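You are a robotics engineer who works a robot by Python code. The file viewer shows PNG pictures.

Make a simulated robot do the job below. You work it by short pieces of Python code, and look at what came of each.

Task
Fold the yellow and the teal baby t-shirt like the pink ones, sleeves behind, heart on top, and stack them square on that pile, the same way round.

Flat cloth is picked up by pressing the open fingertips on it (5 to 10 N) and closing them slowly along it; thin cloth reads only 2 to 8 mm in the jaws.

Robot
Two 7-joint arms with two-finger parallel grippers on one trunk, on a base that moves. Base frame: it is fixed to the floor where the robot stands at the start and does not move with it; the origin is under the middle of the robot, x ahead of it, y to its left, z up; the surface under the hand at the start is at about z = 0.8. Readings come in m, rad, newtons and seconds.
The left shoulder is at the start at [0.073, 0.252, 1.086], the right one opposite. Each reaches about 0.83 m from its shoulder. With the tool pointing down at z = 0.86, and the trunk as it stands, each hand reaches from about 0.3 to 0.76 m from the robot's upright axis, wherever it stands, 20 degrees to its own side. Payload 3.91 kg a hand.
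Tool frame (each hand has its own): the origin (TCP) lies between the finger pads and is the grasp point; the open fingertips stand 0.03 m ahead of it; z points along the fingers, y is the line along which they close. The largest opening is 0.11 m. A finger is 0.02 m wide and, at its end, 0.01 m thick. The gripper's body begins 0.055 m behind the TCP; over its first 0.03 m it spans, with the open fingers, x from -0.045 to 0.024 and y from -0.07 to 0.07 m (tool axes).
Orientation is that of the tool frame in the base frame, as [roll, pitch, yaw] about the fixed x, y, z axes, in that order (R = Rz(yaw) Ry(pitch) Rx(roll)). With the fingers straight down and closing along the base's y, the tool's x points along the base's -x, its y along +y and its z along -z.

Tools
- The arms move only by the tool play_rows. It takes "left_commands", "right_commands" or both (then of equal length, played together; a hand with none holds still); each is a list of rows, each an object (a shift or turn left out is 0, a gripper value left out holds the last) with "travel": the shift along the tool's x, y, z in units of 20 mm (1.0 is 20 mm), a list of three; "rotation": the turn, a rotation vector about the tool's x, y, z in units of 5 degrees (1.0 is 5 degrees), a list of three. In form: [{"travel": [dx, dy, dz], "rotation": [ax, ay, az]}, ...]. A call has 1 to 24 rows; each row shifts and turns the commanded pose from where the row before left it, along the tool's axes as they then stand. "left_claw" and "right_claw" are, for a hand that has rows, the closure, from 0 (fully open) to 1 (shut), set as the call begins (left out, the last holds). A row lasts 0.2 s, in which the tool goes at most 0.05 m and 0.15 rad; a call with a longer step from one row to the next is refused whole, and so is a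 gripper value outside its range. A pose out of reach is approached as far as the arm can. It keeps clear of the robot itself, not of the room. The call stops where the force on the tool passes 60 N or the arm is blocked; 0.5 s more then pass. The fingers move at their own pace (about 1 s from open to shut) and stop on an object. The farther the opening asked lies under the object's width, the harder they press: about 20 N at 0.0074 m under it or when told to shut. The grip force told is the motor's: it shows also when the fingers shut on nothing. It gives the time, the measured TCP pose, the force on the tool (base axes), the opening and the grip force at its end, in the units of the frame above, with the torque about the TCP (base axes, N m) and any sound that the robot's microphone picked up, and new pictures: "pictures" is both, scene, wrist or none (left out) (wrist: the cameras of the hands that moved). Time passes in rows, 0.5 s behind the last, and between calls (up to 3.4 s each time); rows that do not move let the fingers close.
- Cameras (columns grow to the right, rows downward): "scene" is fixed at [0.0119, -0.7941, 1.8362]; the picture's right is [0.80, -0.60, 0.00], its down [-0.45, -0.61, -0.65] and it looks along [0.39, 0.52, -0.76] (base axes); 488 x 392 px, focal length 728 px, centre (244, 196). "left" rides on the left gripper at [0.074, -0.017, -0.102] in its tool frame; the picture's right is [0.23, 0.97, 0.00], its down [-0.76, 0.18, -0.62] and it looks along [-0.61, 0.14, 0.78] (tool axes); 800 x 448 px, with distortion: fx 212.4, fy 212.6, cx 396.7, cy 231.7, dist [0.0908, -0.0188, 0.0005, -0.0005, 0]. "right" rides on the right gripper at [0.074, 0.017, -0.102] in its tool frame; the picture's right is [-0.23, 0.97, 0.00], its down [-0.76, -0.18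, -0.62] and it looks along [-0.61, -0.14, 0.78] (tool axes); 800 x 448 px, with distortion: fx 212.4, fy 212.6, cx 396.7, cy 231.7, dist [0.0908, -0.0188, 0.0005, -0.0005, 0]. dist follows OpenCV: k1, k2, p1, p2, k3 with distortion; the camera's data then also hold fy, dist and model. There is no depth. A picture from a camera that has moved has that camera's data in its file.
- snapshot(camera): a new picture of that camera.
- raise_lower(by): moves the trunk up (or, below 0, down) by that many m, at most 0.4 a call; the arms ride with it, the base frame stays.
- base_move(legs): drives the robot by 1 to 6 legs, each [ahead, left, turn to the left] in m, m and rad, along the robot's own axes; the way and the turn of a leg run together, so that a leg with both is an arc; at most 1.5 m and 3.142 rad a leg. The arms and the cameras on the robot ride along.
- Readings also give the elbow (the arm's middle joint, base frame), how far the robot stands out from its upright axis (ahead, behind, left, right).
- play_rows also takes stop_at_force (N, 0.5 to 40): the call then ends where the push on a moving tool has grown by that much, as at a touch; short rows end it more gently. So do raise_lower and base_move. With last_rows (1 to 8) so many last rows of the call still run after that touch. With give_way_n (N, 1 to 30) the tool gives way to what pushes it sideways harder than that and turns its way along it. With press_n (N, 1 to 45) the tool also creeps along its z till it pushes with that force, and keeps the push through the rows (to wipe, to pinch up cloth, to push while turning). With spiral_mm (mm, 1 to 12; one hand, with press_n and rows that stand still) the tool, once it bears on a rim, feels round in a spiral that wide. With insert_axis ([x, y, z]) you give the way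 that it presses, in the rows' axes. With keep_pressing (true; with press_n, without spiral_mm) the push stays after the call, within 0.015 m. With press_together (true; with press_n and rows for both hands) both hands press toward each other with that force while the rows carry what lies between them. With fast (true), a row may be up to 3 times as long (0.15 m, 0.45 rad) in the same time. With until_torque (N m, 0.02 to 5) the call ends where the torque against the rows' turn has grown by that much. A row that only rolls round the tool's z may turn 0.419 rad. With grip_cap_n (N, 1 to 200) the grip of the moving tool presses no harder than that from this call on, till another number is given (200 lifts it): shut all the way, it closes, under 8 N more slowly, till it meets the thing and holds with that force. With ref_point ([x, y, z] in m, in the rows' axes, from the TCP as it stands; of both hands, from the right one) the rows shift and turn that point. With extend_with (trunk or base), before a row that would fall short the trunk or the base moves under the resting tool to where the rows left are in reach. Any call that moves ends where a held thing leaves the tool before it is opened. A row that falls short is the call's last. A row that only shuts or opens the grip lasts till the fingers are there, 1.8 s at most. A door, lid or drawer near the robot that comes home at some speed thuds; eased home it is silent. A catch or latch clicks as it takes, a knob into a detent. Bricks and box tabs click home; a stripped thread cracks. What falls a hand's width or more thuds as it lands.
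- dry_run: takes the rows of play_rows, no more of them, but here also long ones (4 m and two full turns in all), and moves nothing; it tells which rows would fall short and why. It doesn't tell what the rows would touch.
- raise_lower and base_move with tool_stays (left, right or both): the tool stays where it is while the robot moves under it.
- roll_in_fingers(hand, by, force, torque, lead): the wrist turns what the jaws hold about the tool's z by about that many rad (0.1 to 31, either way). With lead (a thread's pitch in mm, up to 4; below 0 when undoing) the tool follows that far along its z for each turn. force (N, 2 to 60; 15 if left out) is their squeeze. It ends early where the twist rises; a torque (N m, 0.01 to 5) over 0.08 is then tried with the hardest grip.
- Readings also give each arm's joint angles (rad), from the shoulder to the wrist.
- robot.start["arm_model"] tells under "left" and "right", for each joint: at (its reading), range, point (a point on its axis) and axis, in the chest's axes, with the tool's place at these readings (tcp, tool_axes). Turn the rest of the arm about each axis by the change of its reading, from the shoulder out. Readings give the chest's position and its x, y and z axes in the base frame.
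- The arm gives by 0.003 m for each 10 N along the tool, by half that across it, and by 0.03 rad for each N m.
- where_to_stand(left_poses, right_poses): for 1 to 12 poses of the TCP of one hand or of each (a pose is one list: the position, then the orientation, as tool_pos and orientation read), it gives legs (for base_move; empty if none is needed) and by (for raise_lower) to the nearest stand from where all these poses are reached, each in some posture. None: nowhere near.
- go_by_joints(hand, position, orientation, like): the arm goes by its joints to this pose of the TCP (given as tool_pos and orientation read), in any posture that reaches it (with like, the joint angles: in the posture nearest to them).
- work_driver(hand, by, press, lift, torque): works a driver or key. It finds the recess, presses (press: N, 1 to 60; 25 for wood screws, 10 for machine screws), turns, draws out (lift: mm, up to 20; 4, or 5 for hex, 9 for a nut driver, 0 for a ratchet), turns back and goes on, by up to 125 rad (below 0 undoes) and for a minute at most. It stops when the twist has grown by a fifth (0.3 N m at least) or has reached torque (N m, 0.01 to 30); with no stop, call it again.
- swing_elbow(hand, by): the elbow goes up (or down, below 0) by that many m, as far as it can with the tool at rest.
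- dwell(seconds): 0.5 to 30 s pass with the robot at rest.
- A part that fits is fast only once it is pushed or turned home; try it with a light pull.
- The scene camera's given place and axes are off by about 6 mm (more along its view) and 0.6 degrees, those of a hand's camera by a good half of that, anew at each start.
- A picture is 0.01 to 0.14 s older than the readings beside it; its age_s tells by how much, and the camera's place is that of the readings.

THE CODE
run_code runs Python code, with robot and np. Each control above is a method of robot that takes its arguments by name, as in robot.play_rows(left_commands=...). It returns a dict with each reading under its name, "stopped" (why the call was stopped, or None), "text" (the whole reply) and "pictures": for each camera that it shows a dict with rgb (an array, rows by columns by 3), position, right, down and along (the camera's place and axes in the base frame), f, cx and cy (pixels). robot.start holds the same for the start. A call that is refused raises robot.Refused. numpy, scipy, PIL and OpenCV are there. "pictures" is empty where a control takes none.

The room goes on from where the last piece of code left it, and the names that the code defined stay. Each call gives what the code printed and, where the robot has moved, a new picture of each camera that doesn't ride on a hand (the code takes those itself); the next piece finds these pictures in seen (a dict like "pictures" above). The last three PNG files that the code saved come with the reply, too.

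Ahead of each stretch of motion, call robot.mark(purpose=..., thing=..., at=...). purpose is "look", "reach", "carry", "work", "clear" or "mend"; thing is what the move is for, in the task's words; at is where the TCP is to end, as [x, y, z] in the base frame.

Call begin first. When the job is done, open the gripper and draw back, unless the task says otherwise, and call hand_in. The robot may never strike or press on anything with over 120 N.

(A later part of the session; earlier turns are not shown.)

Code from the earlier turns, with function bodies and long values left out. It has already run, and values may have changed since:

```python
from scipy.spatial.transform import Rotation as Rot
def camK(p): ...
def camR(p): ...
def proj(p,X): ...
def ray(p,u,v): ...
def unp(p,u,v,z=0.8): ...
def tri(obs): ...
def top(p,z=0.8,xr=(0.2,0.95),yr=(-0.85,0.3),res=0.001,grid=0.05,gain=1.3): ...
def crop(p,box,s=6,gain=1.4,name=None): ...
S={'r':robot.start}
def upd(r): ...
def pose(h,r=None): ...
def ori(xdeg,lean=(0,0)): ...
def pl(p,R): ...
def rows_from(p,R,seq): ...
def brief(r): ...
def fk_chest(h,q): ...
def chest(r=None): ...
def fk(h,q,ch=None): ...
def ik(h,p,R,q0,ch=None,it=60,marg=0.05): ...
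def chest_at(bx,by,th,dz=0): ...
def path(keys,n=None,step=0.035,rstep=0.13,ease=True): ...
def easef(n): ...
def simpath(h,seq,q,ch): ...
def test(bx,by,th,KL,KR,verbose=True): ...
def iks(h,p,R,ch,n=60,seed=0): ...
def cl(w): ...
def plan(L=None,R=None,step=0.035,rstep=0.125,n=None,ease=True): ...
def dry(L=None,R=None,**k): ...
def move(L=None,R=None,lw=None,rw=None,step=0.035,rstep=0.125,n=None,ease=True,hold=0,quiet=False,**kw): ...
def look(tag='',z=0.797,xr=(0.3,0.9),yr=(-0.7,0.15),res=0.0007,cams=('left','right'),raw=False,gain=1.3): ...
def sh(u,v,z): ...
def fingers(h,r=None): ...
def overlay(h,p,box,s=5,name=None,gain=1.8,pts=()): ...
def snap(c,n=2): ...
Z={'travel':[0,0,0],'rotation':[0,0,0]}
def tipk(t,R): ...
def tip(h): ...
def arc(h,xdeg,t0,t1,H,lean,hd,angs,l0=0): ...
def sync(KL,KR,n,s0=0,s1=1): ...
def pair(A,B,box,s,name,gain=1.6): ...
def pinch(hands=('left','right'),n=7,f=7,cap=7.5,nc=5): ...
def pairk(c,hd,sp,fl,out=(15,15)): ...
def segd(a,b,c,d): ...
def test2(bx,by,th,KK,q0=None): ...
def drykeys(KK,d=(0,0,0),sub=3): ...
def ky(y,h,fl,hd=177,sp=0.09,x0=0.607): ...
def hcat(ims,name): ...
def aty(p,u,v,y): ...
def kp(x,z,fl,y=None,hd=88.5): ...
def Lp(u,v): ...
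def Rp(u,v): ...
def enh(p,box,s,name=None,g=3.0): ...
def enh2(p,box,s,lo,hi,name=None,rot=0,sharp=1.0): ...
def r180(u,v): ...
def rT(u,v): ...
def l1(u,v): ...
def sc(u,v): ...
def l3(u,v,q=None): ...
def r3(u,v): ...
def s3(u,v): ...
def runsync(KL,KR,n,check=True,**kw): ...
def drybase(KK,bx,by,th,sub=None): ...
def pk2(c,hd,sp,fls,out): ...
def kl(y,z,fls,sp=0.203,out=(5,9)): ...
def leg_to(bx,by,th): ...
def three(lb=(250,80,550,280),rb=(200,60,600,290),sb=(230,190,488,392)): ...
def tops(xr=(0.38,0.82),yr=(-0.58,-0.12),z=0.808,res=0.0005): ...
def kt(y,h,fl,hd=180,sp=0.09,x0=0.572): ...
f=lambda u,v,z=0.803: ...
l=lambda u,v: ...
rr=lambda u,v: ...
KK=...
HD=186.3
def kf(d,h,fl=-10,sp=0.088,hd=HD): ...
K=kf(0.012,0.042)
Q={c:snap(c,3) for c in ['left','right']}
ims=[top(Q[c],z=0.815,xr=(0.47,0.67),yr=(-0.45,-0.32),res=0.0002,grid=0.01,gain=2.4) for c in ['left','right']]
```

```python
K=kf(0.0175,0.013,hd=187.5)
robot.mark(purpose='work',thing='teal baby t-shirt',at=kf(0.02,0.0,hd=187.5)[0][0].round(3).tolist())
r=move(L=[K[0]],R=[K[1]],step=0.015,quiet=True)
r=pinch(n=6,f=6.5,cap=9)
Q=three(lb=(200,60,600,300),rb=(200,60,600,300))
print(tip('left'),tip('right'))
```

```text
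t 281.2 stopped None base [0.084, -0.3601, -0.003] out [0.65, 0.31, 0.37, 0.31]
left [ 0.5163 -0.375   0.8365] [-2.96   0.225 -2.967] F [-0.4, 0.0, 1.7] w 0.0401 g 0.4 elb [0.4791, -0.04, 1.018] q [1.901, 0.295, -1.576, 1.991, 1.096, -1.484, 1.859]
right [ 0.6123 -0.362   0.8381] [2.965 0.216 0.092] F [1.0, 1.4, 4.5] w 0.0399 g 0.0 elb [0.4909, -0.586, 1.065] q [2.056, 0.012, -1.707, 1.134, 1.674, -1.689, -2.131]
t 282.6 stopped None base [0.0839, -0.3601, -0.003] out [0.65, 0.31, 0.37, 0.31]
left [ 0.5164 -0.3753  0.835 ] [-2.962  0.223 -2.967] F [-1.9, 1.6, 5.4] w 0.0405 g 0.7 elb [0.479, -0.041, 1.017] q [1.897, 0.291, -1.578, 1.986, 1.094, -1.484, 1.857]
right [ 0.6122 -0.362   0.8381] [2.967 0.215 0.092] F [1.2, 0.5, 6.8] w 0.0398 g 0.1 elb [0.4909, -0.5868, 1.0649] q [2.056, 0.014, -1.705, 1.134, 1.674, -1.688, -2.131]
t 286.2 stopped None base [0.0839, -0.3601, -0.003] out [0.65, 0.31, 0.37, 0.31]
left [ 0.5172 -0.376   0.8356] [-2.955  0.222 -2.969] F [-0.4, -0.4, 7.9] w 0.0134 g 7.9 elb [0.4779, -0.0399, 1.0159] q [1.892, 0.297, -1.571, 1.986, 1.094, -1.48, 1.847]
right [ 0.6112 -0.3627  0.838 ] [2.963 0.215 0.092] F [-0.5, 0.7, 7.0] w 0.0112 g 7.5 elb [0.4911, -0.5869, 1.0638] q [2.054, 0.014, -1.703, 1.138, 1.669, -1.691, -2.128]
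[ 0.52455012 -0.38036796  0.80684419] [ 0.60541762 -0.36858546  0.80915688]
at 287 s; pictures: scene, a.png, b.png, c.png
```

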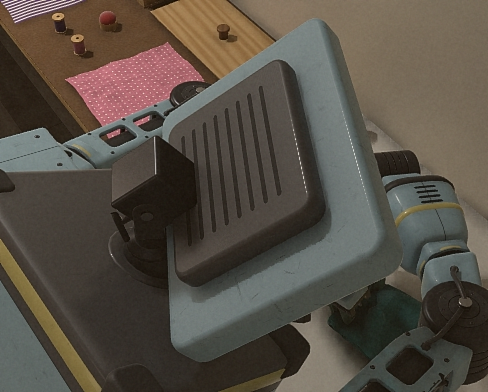

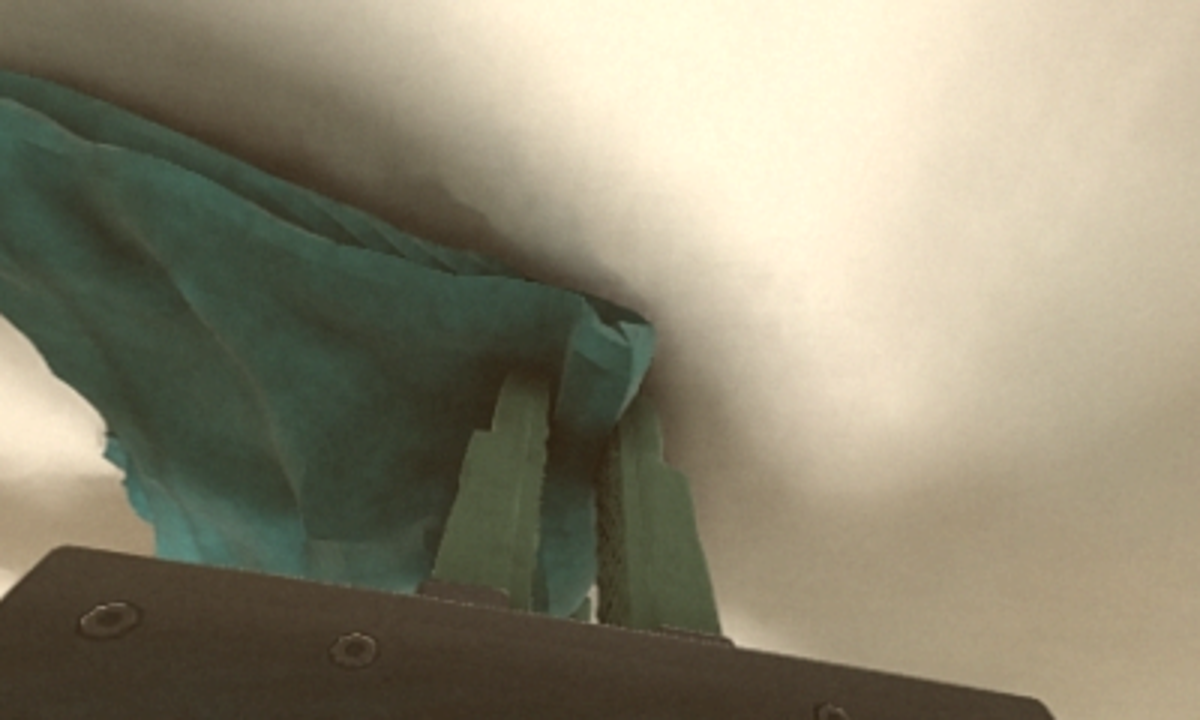

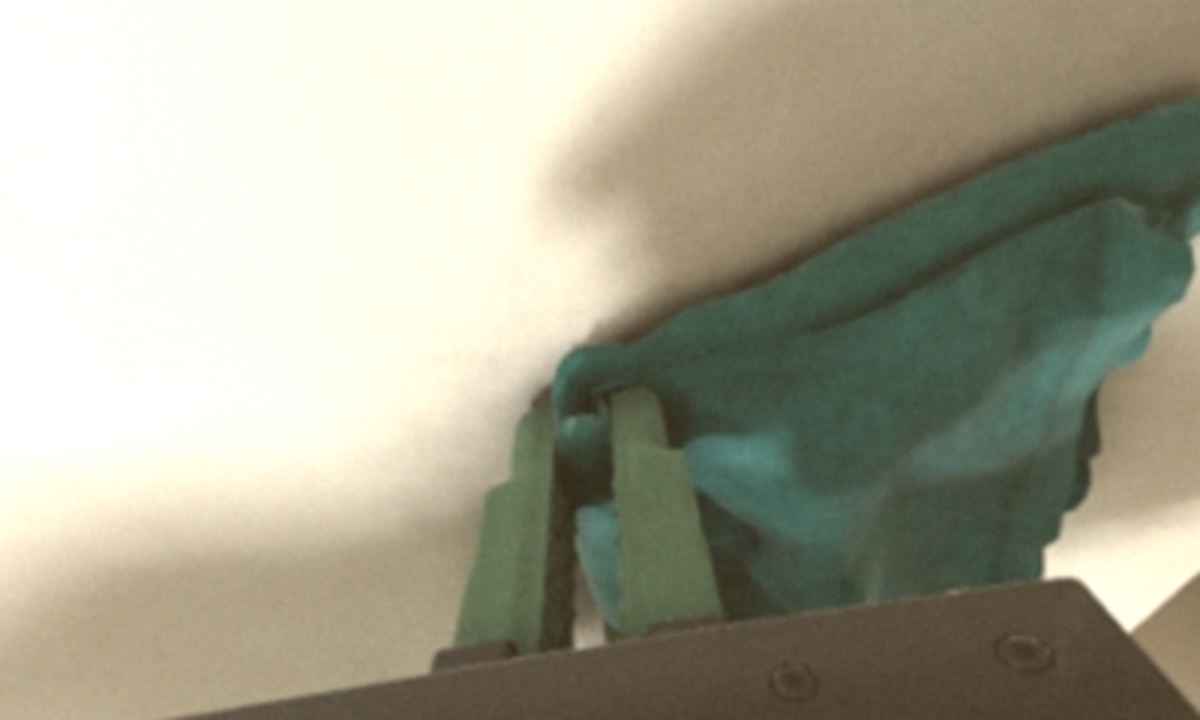

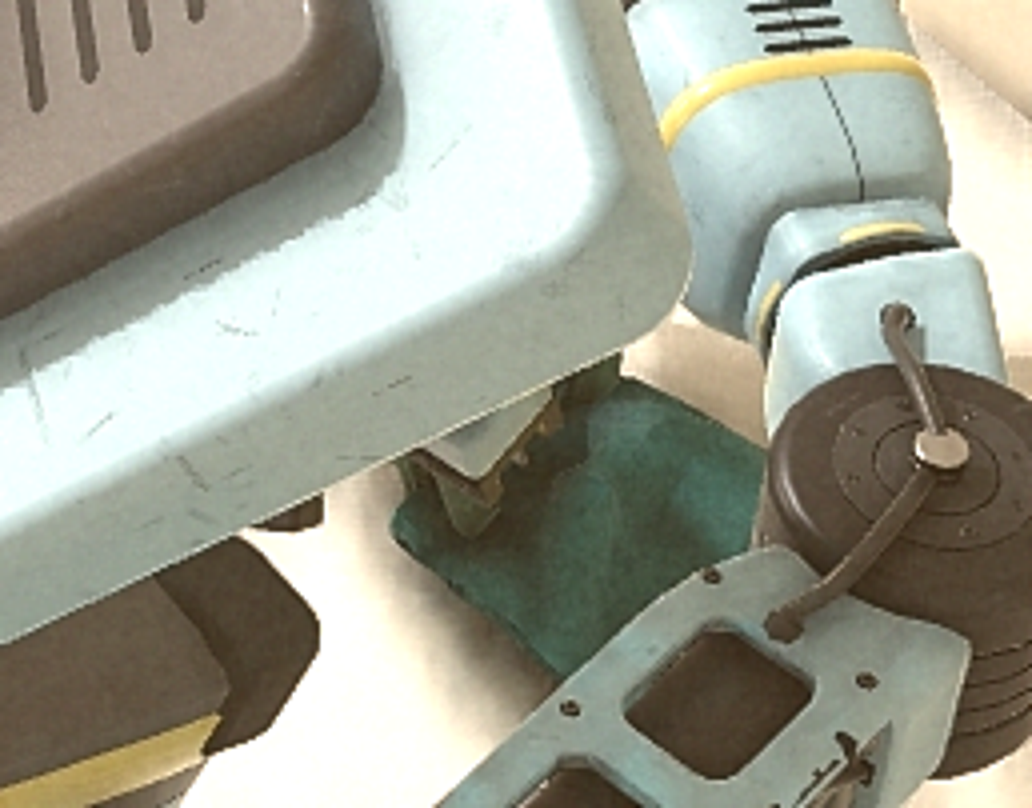

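```python
ims=[top(Q[c],z=0.812,xr=(0.46,0.68),yr=(-0.56,-0.32),res=0.0004,grid=0.02,gain=2.4) for c in ['left','right','scene']]
hcat(ims,'a.png')
SP=0.084
def kc(x,y,z,hd,fl): return pairk([x,y,z],hd,SP,fl,(13,13))
KK=[kc(0.566,-0.38,0.85,188,-8),kc(0.568,-0.40,0.92,186,-2),kc(0.572,-0.40,0.985,175,4),kc(0.585,-0.385,1.03,145,12),kc(0.60,-0.37,1.048,115,21),kc(0.615,-0.36,1.052,88.5,28)]
drykeys(KK,sub=4)
b=S['r']['robot x, y, heading']; test2(b[0],b[1],np.degrees(b[2]),KK)
```

```text
every row is in reach
 l [ 0.52 -0.38  0.88] e0.000 [ 2.   0.3 -1.5  2.   1.2 -1.6  1.9] elb[ 0.49 -0.06  1.04]
 r [ 0.61 -0.37  0.88] e0.000 [ 2.1  0.1 -1.7  1.2  1.7 -1.7 -2.1] elb[ 0.49 -0.6   1.08]
    arm gap 0.142
 l [ 0.52 -0.4   0.95] e0.000 [ 2.1  0.1 -1.4  1.8  1.4 -1.7  1.8] elb[ 0.49 -0.1   1.09]
 r [ 0.62 -0.39  0.95] e0.000 [ 2.2  0.2 -1.6  1.3  1.8 -1.8 -2.1] elb[ 0.49 -0.64  1.11]
    arm gap 0.143
 l [ 0.52 -0.4   1.01] e0.000 [ 2.2  0.1 -1.4  1.8  1.5 -1.8  1.6] elb[ 0.49 -0.11  1.14]
 r [ 0.62 -0.41  1.01] e0.000 [ 2.3  0.3 -1.5  1.3  1.9 -1.8 -2. ] elb[ 0.48 -0.67  1.14]
    arm gap 0.158
 l [ 0.54 -0.36  1.06] e0.000 [ 2.3  0.2 -1.3  1.8  1.5 -1.9  1. ] elb[ 0.48 -0.07  1.16]
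 r [ 0.62 -0.42  1.06] e0.000 [ 2.3  0.4 -1.4  1.5  1.9 -1.6 -1.4] elb[ 0.47 -0.72  1.16]
    arm gap 0.183
 l [ 0.57 -0.33  1.08] e0.000 [ 2.3  0.3 -1.3  1.9  1.4 -1.8  0.3] elb[ 0.48 -0.02  1.16]
 r [ 0.61 -0.42  1.08] e0.000 [ 2.4  0.5 -1.4  1.7  1.8 -1.4 -0.8] elb[ 0.45 -0.76  1.17]
    arm gap 0.183
 l [ 0.6  -0.31  1.08] e0.000 [ 2.3  0.5 -1.3  1.9  1.4 -1.6 -0.2] elb[0.46 0.02 1.14]
 r [ 0.6  -0.41  1.08] e0.000 [ 2.5  0.5 -1.5  1.9  1.5 -1.4 -0.1] elb[ 0.44 -0.75  1.2 ]
    arm gap 0.183
at 288 s; pictures: scene, a.png
```

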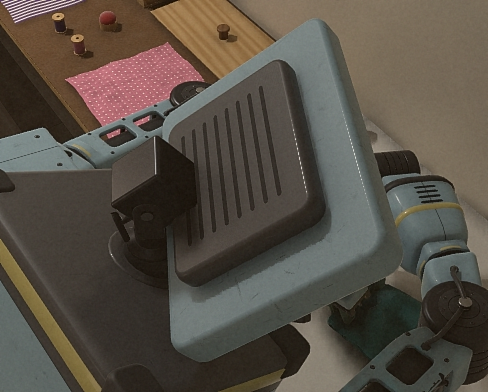

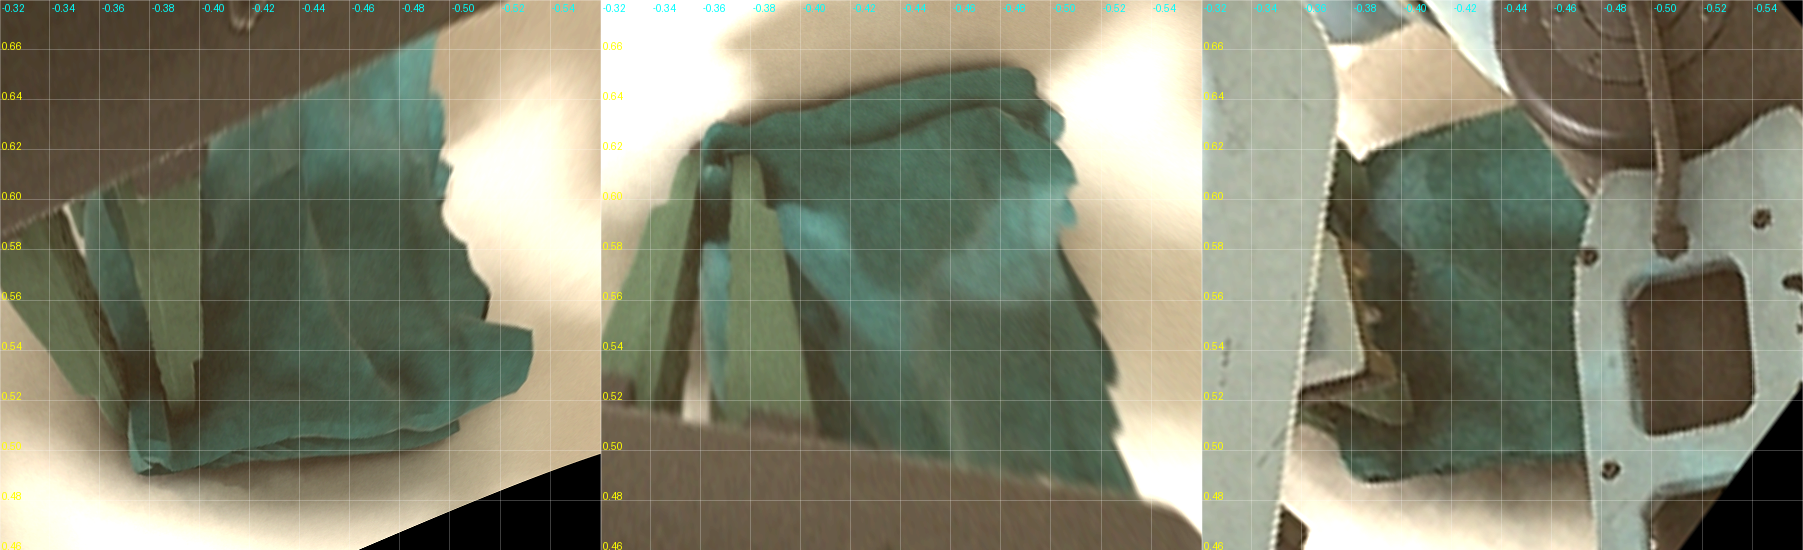

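```python
robot.mark(purpose='carry',thing='teal baby t-shirt',at=KK[-1][0][0].round(3).tolist())
r=runsync([k[0] for k in KK],[k[1] for k in KK],28)
Q=three(lb=(200,40,600,300),rb=(200,40,600,300),sb=(244,96,488,392))
```

```text
every row is in reach 7.1 0.019
t 294.6 stopped None base [0.084, -0.3601, -0.003] out [0.54, 0.31, 0.45, 0.45]
left [ 0.6027 -0.3117  1.075 ] [2.639 0.197 1.438] F [-0.1, 0.0, -0.5] w 0.0077 g 7.6 elb [0.456, 0.0251, 1.1601] q [2.325, 0.497, -1.356, 1.906, 1.422, -1.494, -0.223]
right [ 0.6018 -0.409   1.0748] [-2.648  0.202 -1.485] F [-0.1, 0.6, 0.6] w 0.0082 g 7.5 elb [0.443, -0.748, 1.1978] q [2.475, 0.508, -1.531, 1.908, 1.504, -1.372, -0.157]
at 295 s; pictures: scene, a.png, b.png, c.png
```

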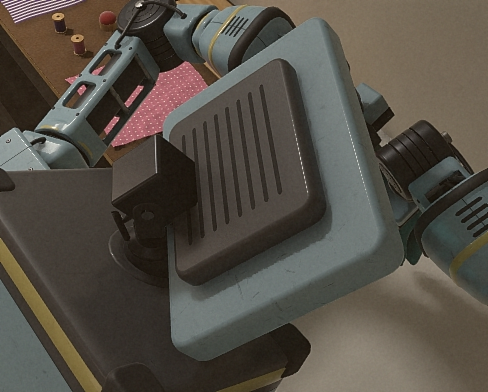

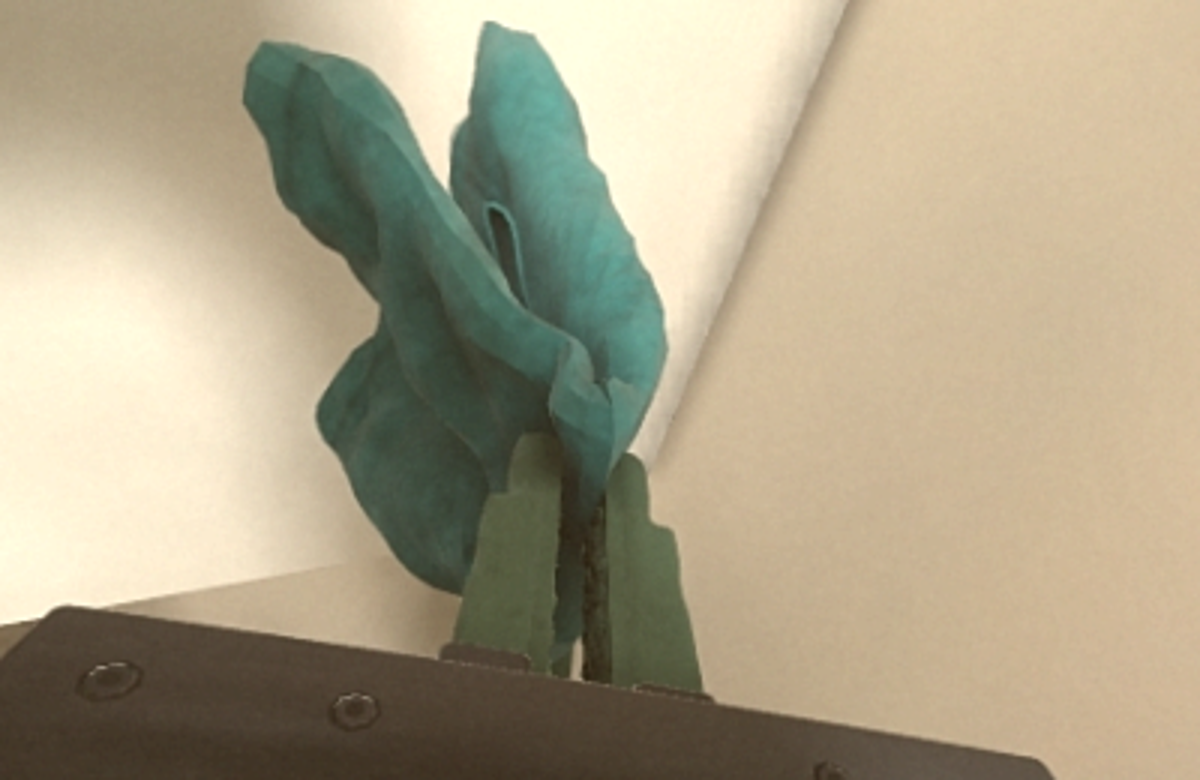

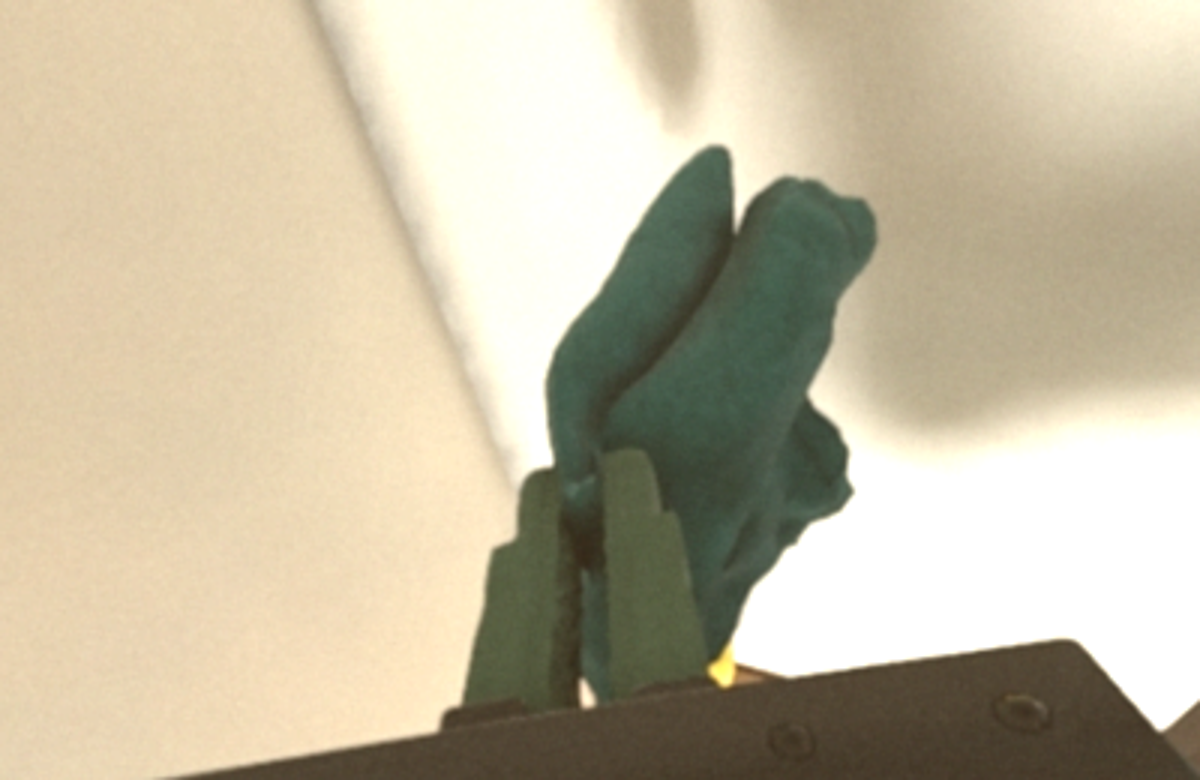

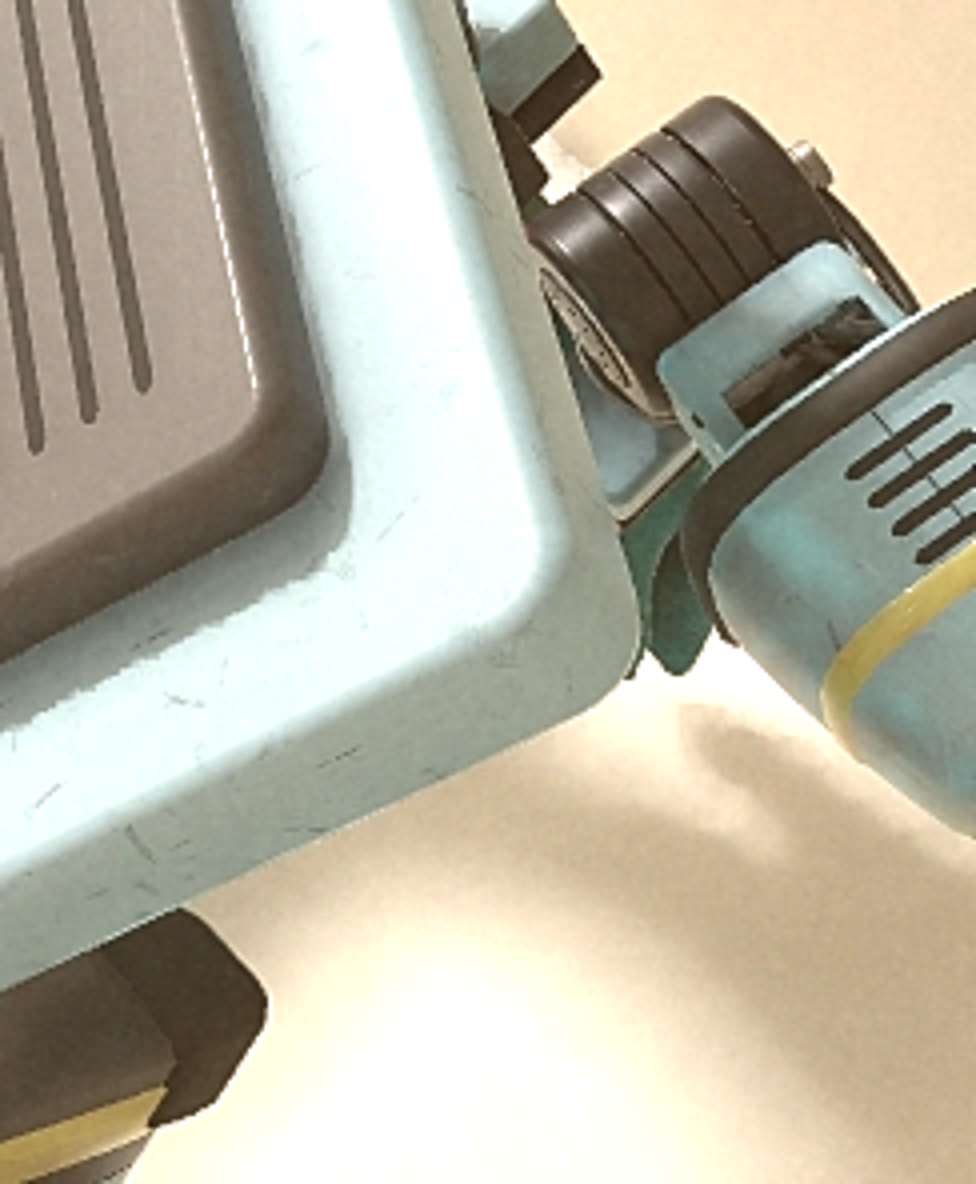

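```python
robot.mark(purpose='carry',thing='teal baby t-shirt',at=[0.68,0.04,1.075])
r=upd(robot.base_move(legs=[leg_to(0.165,-0.005,0)])); brief(r)
print(tip('left'),tip('right'))
Q={c:snap(c,3) for c in ['left','right']}; Q['scene']=snap('scene',3)
crop(Q['left'],(150,0,650,320),3,gain=1.6,name='a.png'); crop(Q['right'],(150,0,650,320),3,gain=1.6,name='b.png'); crop(Q['scene'],(200,20,420,220),5,gain=1.6,name='c.png')
```

```text
t 298.7 stopped None base [0.1592, -0.0039, 0.017] out [0.54, 0.31, 0.45, 0.45]
left [0.6767 0.0504 1.0747] [2.641 0.195 1.452] F [0.1, 0.3, -0.5] w 0.0077 g 7.0 elb [0.5259, 0.3861, 1.16] q [2.325, 0.496, -1.356, 1.908, 1.421, -1.494, -0.222]
right [ 0.6776 -0.0462  1.0746] [-2.648  0.202 -1.471] F [-0.2, 0.8, 0.0] w 0.0082 g 7.8 elb [0.5231, -0.387, 1.1981] q [2.475, 0.506, -1.531, 1.908, 1.504, -1.372, -0.157]
[0.69039248 0.04362976 1.04887986] [ 0.69121498 -0.0395098   1.04871808]
at 300 s; pictures: scene, a.png, b.png, c.png
```

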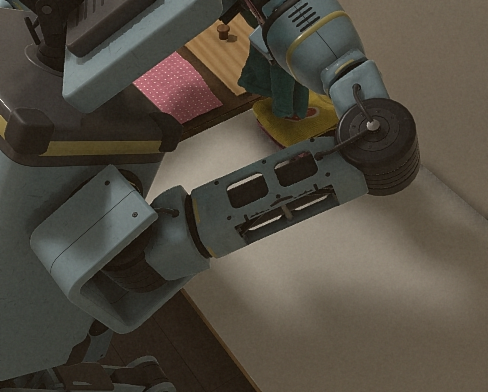

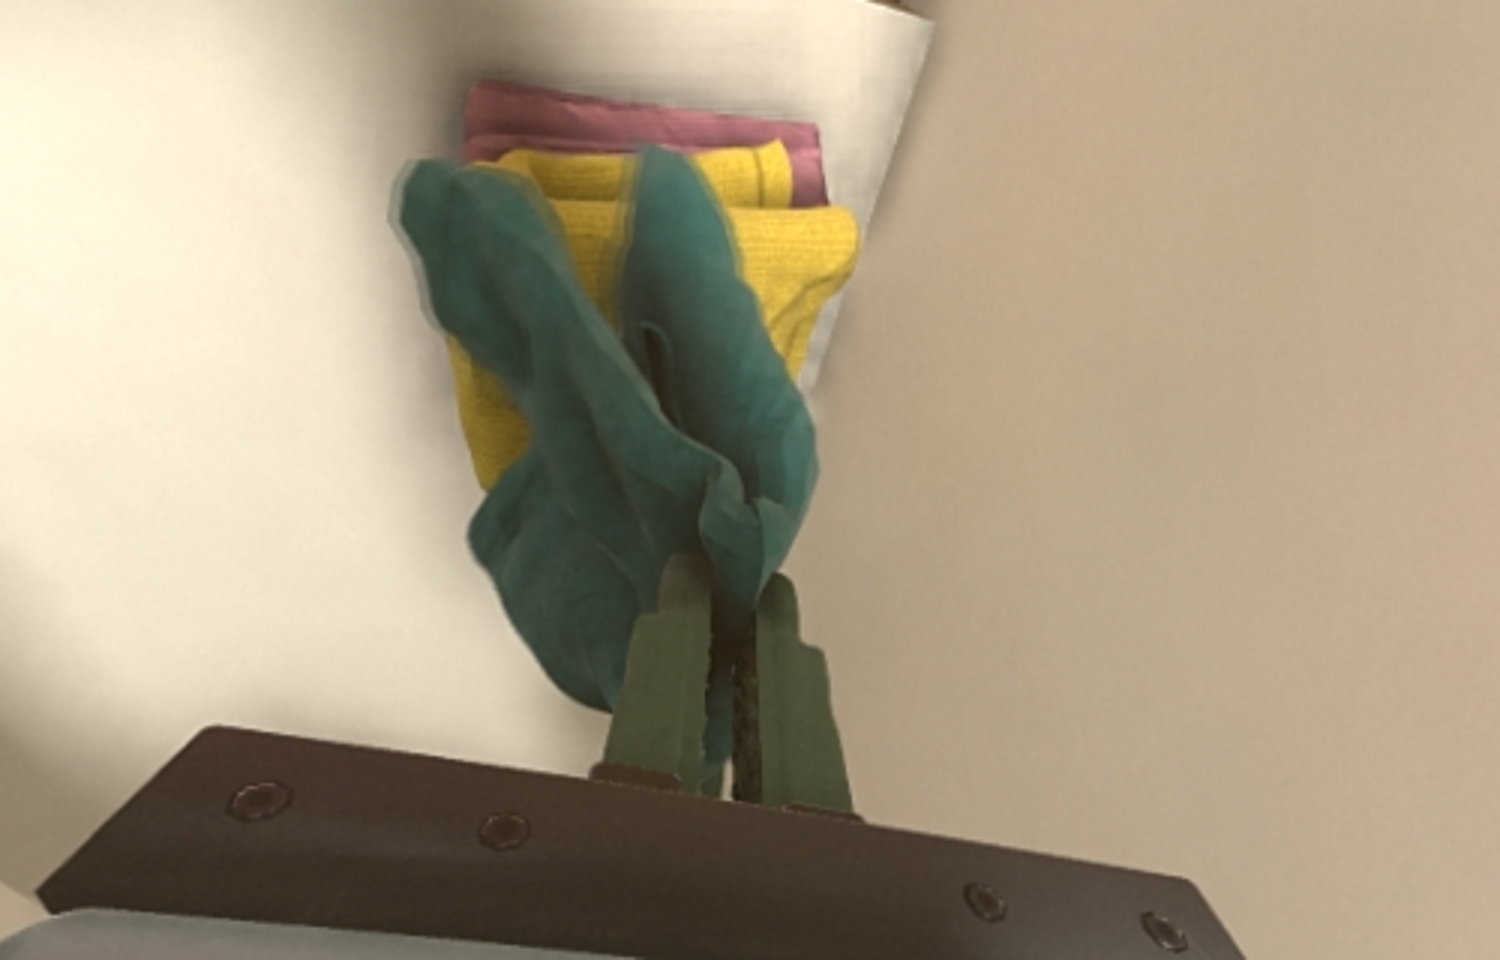

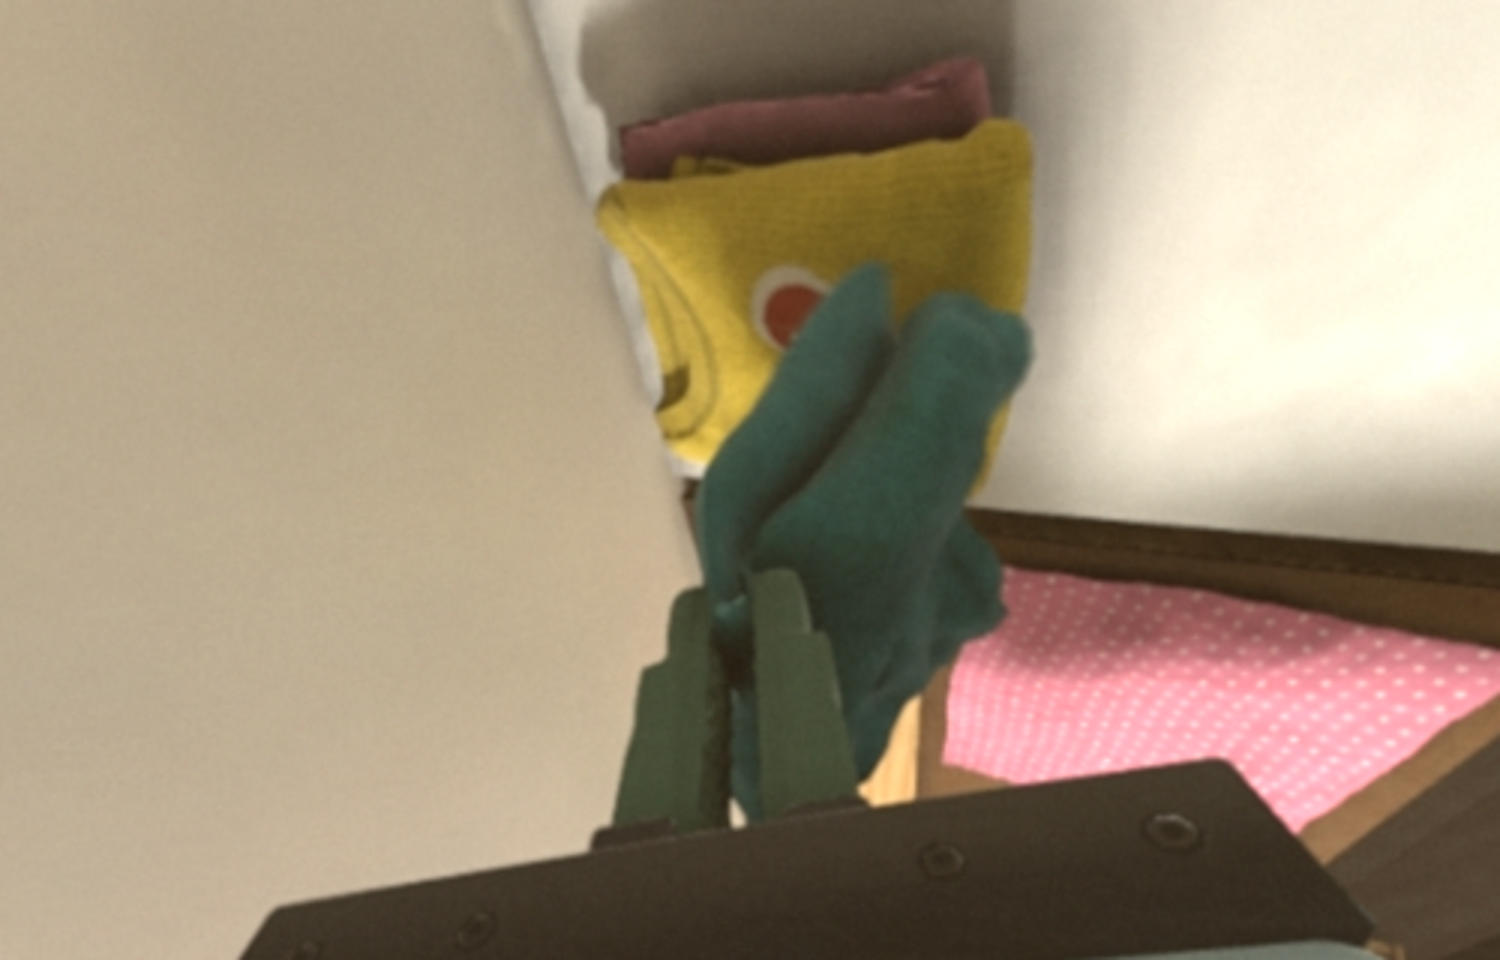

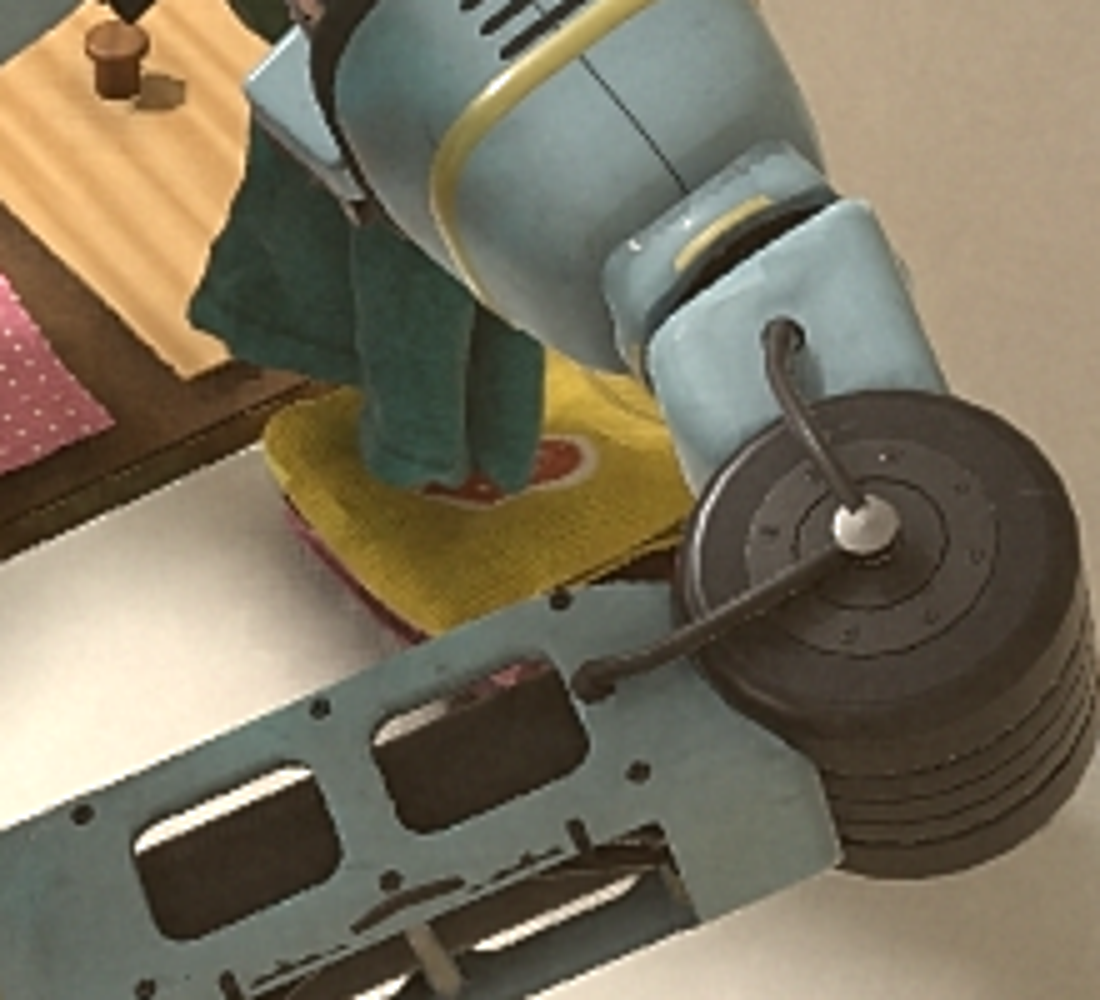

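```python
Q={c:snap(c,2) for c in ['left','right']}; Q['scene']=snap('scene',3)
l=lambda u,v:(Q['left'],150+u/3-.5,v/3-.5); rr=lambda u,v:(Q['right'],150+u/3-.5,v/3-.5); sc=lambda u,v:(Q['scene'],200+u/5-.5,20+v/5-.5)
fmt=lambda t:(t[0].round(3),np.round(t[1],4))
print('hem +y',fmt(tri([l(400,205),rr(1005,610),sc(190,318)])))
print('hem -y',fmt(tri([l(472,535),rr(1030,350),sc(368,470)])))
print('sh -y',fmt(tri([rr(878,265),sc(520,490)])))
for z in (0.9,0.92,0.94): print(z,'sh+y',unp(*l(655,147),z).round(3),'sh-y',unp(*rr(878,265),z).round(3))
print('yellow near +y corner',fmt(tri([rr(985,480),sc(268,425)])))
ims=[top(Q[c],z=0.855,xr=(0.62,0.92),yr=(-0.14,0.14),res=0.0004,grid=0.02,gain=1.6) for c in ['left','right']]
hcat(ims,'a.png')
crop(Q['left'],(150,0,650,320),3,gain=1.6,name='b.png')
```

```text
hem +y (array([0.647, 0.073, 0.926]), array([0.0016, 0.0015, 0.0024]))
hem -y (array([ 0.651, -0.033,  0.923]), array([0.0023, 0.0004, 0.0025]))
sh -y (array([ 0.71 , -0.047,  0.889]), array([0.0016, 0.0016]))
0.9 sh+y [0.726 0.084 0.9  ] sh-y [ 0.705 -0.05   0.9  ]
0.92 sh+y [0.717 0.089 0.92 ] sh-y [ 0.698 -0.058  0.92 ]
0.94 sh+y [0.709 0.095 0.94 ] sh-y [ 0.691 -0.066  0.94 ]
yellow near +y corner (array([0.67 , 0.053, 0.87 ]), array([0.0014, 0.0014]))
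at 300 s; pictures: a.png, b.png
```

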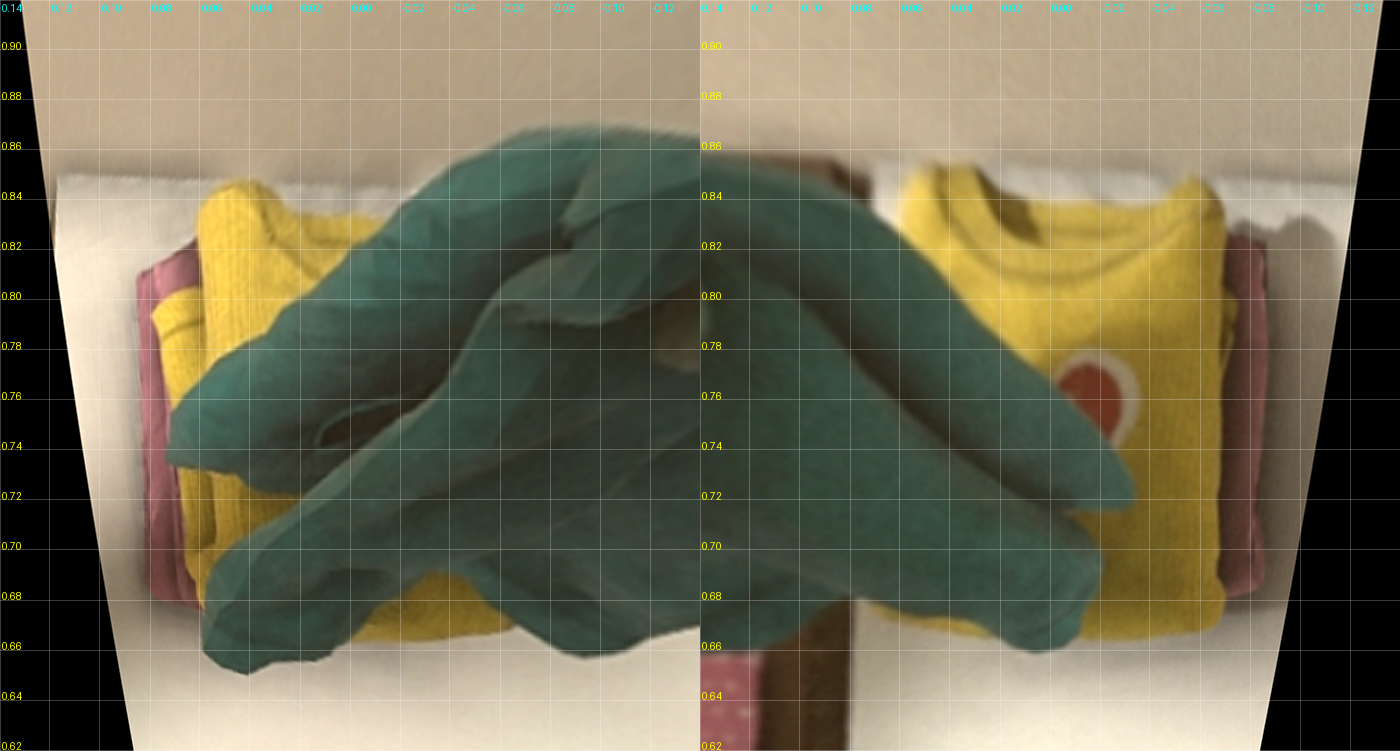

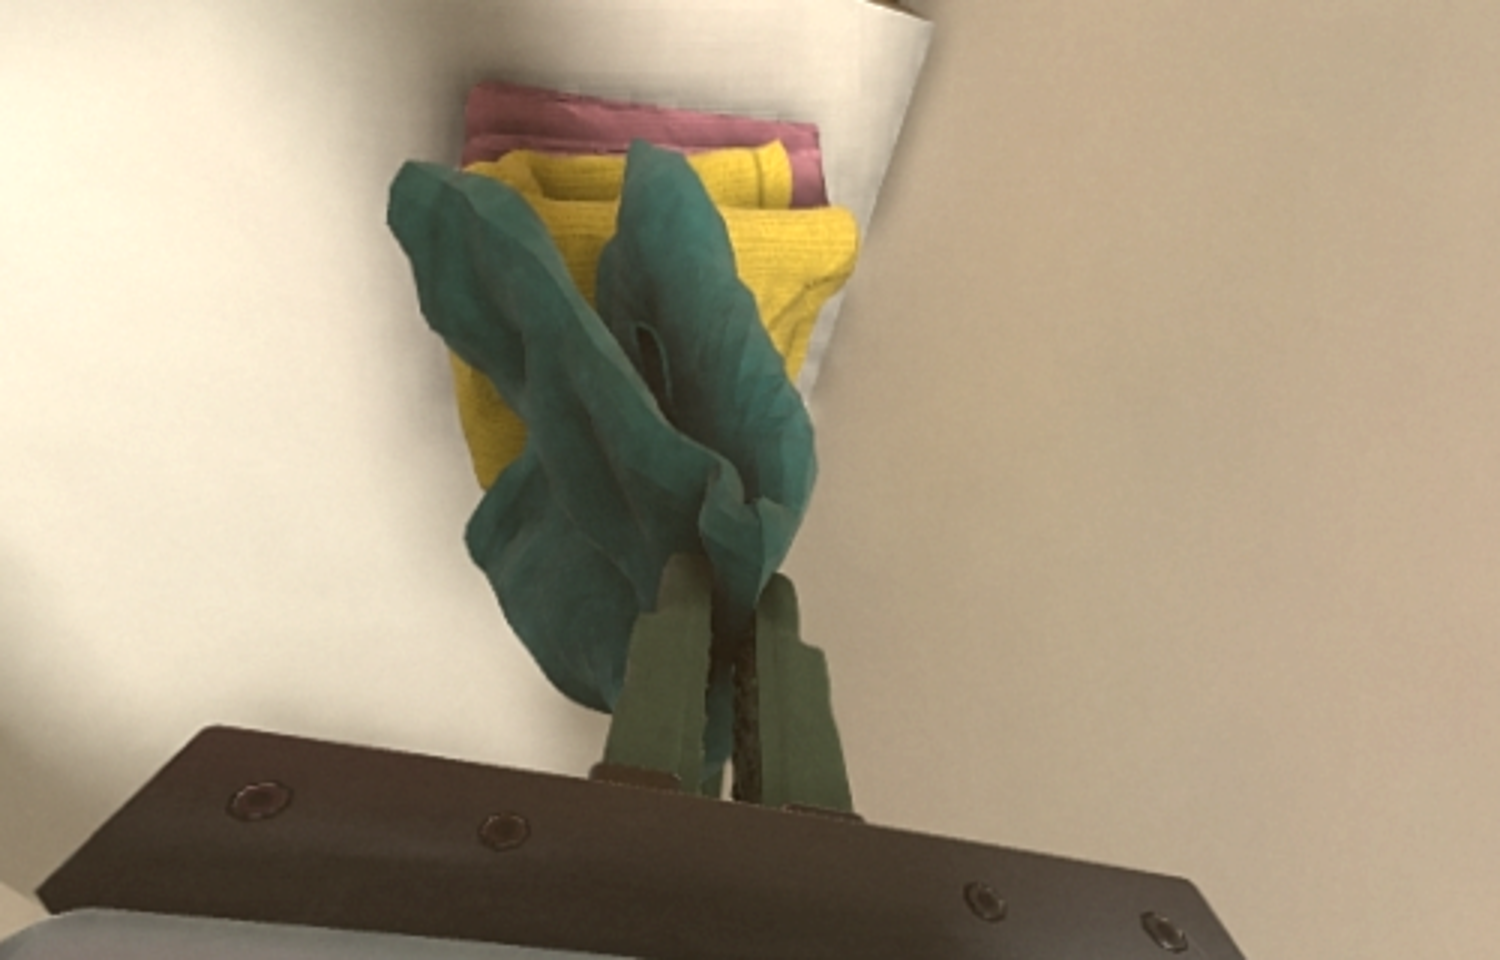

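```python
def kq(x,y,z,fl,phi,sk=-6.0,hd=88.5):
    c=np.array([x,y,z]); n=np.array([np.sin(np.radians(phi)),0,np.cos(np.radians(phi))]); Rs=Rot.from_rotvec(n*np.radians(sk))
    return [(c+Rs.apply(p-c),Rs*R) for p,R in pairk(c,hd,SP,fl,(13,13))]
KA=[kq(0.75,-0.005,1.066,35,90,-3),kq(0.825,-0.009,1.058,44,90),kq(0.855,-0.010,1.03,48,90),kq(0.858,-0.010,0.995,48,90)]
KB=[kq(0.845,-0.010,0.978,48,90),kq(0.80,-0.009,0.974,50,75),kq(0.755,-0.008,0.958,52,55),kq(0.718,-0.007,0.925,53,30),kq(0.697,-0.006,0.89,53,10)]
drykeys(KA+KB,sub=2)
b=S['r']['robot x, y, heading']; test2(b[0],b[1],np.degrees(b[2]),KA+KB)
```

```text
every row is in reach
 l [0.73 0.05 1.09] e0.000 [ 2.3  0.5 -1.4  1.8  1.3 -1.4 -0.3] elb[0.53 0.38 1.15]
 r [ 0.73 -0.05  1.09] e0.000 [ 2.5  0.5 -1.6  1.8  1.4 -1.4 -0.3] elb[ 0.53 -0.37  1.2 ]
    arm gap 0.183
 l [0.81 0.04 1.07] e0.000 [ 2.2  0.4 -1.4  1.6  1.1 -1.2 -0.4] elb[0.54 0.37 1.13]
 r [ 0.8  -0.05  1.08] e0.000 [ 2.5  0.4 -1.6  1.6  1.2 -1.2 -0.4] elb[ 0.54 -0.36  1.19]
    arm gap 0.183
 l [0.83 0.04 1.04] e0.000 [ 2.2  0.4 -1.4  1.6  1.  -1.1 -0.4] elb[0.54 0.36 1.11]
 r [ 0.83 -0.06  1.05] e0.000 [ 2.4  0.4 -1.7  1.6  1.1 -1.2 -0.4] elb[ 0.55 -0.35  1.17]
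    arm gap 0.183
 l [0.84 0.04 1.01] e0.000 [ 2.1  0.4 -1.5  1.6  0.9 -1.  -0.4] elb[0.54 0.36 1.09]
 r [ 0.84 -0.06  1.02] e0.000 [ 2.3  0.4 -1.7  1.6  1.  -1.1 -0.3] elb[ 0.55 -0.35  1.16]
    arm gap 0.183
 l [0.82 0.04 0.99] e0.000 [ 2.1  0.4 -1.5  1.6  0.9 -1.  -0.3] elb[0.54 0.37 1.08]
 r [ 0.82 -0.06  1.  ] e0.000 [ 2.3  0.4 -1.7  1.7  1.  -1.1 -0.3] elb[ 0.55 -0.36  1.15]
    arm gap 0.183
 l [0.78 0.04 0.99] e0.000 [ 2.1  0.5 -1.5  1.8  0.8 -1.1 -0.2] elb[0.53 0.39 1.08]
 r [ 0.78 -0.05  1.  ] e0.000 [ 2.3  0.5 -1.7  1.9  0.9 -1.2 -0.1] elb[ 0.55 -0.37  1.15]
    arm gap 0.183
 l [0.74 0.04 0.97] e0.000 [ 2.   0.6 -1.5  2.   0.7 -1.1 -0.1] elb[0.52 0.41 1.07]
 r [ 0.73 -0.05  0.98] e0.000 [ 2.3  0.5 -1.8  2.   0.8 -1.4  0.1] elb[ 0.55 -0.38  1.15]
    arm gap 0.183
 l [0.7  0.04 0.94] e0.000 [ 2.   0.6 -1.6  2.1  0.5 -1.2 -0.1] elb[0.52 0.42 1.05]
 r [ 0.69 -0.05  0.95] e0.000 [ 2.3  0.5 -1.8  2.2  0.6 -1.5  0.3] elb[ 0.55 -0.37  1.12]
    arm gap 0.183
 l [0.68 0.05 0.91] e0.000 [ 1.9  0.6 -1.6  2.2  0.4 -1.2 -0. ] elb[0.52 0.42 1.03]
 r [ 0.67 -0.05  0.91] e0.000 [ 2.2  0.5 -1.9  2.2  0.5 -1.5  0.4] elb[ 0.55 -0.37  1.1 ]
    arm gap 0.183
at 300 s; pictures: scene
```

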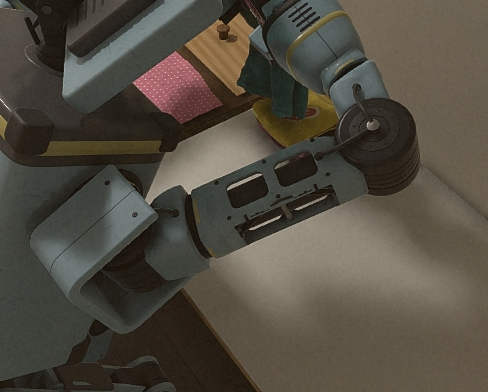

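```python
robot.mark(purpose='carry',thing='teal baby t-shirt',at=KB[-1][0][0].round(3).tolist())
r=runsync([k[0] for k in KA],[k[1] for k in KA],18)
def pv():
    Q={c:snap(c,2) for c in ['left','right']}; Q['scene']=snap('scene',3)
    crop(Q['left'],(150,0,650,320),3,gain=1.7,name='a.png'); crop(Q['right'],(150,0,650,320),3,gain=1.7,name='b.png'); crop(Q['scene'],(200,20,420,220),5,gain=1.7,name='c.png'); return Q
Q=pv()
```

```text
every row is in reach 2.3 0.02
t 304.9 stopped None base [0.1592, -0.0036, 0.017] out [0.71, 0.31, 0.43, 0.42]
left [0.8371 0.0412 1.0095] [2.271 0.255 1.374] F [0.0, 0.0, -0.5] w 0.0077 g 7.7 elb [0.5441, 0.364, 1.093] q [2.11, 0.426, -1.461, 1.571, 0.927, -1.035, -0.368]
right [ 0.8349 -0.0566  1.0197] [-2.306  0.051 -1.431] F [-0.2, 0.4, -0.5] w 0.008 g 7.6 elb [0.548, -0.3531, 1.158] q [2.34, 0.401, -1.723, 1.576, 1.023, -1.103, -0.309]
at 305 s; pictures: scene, a.png, b.png, c.png
```

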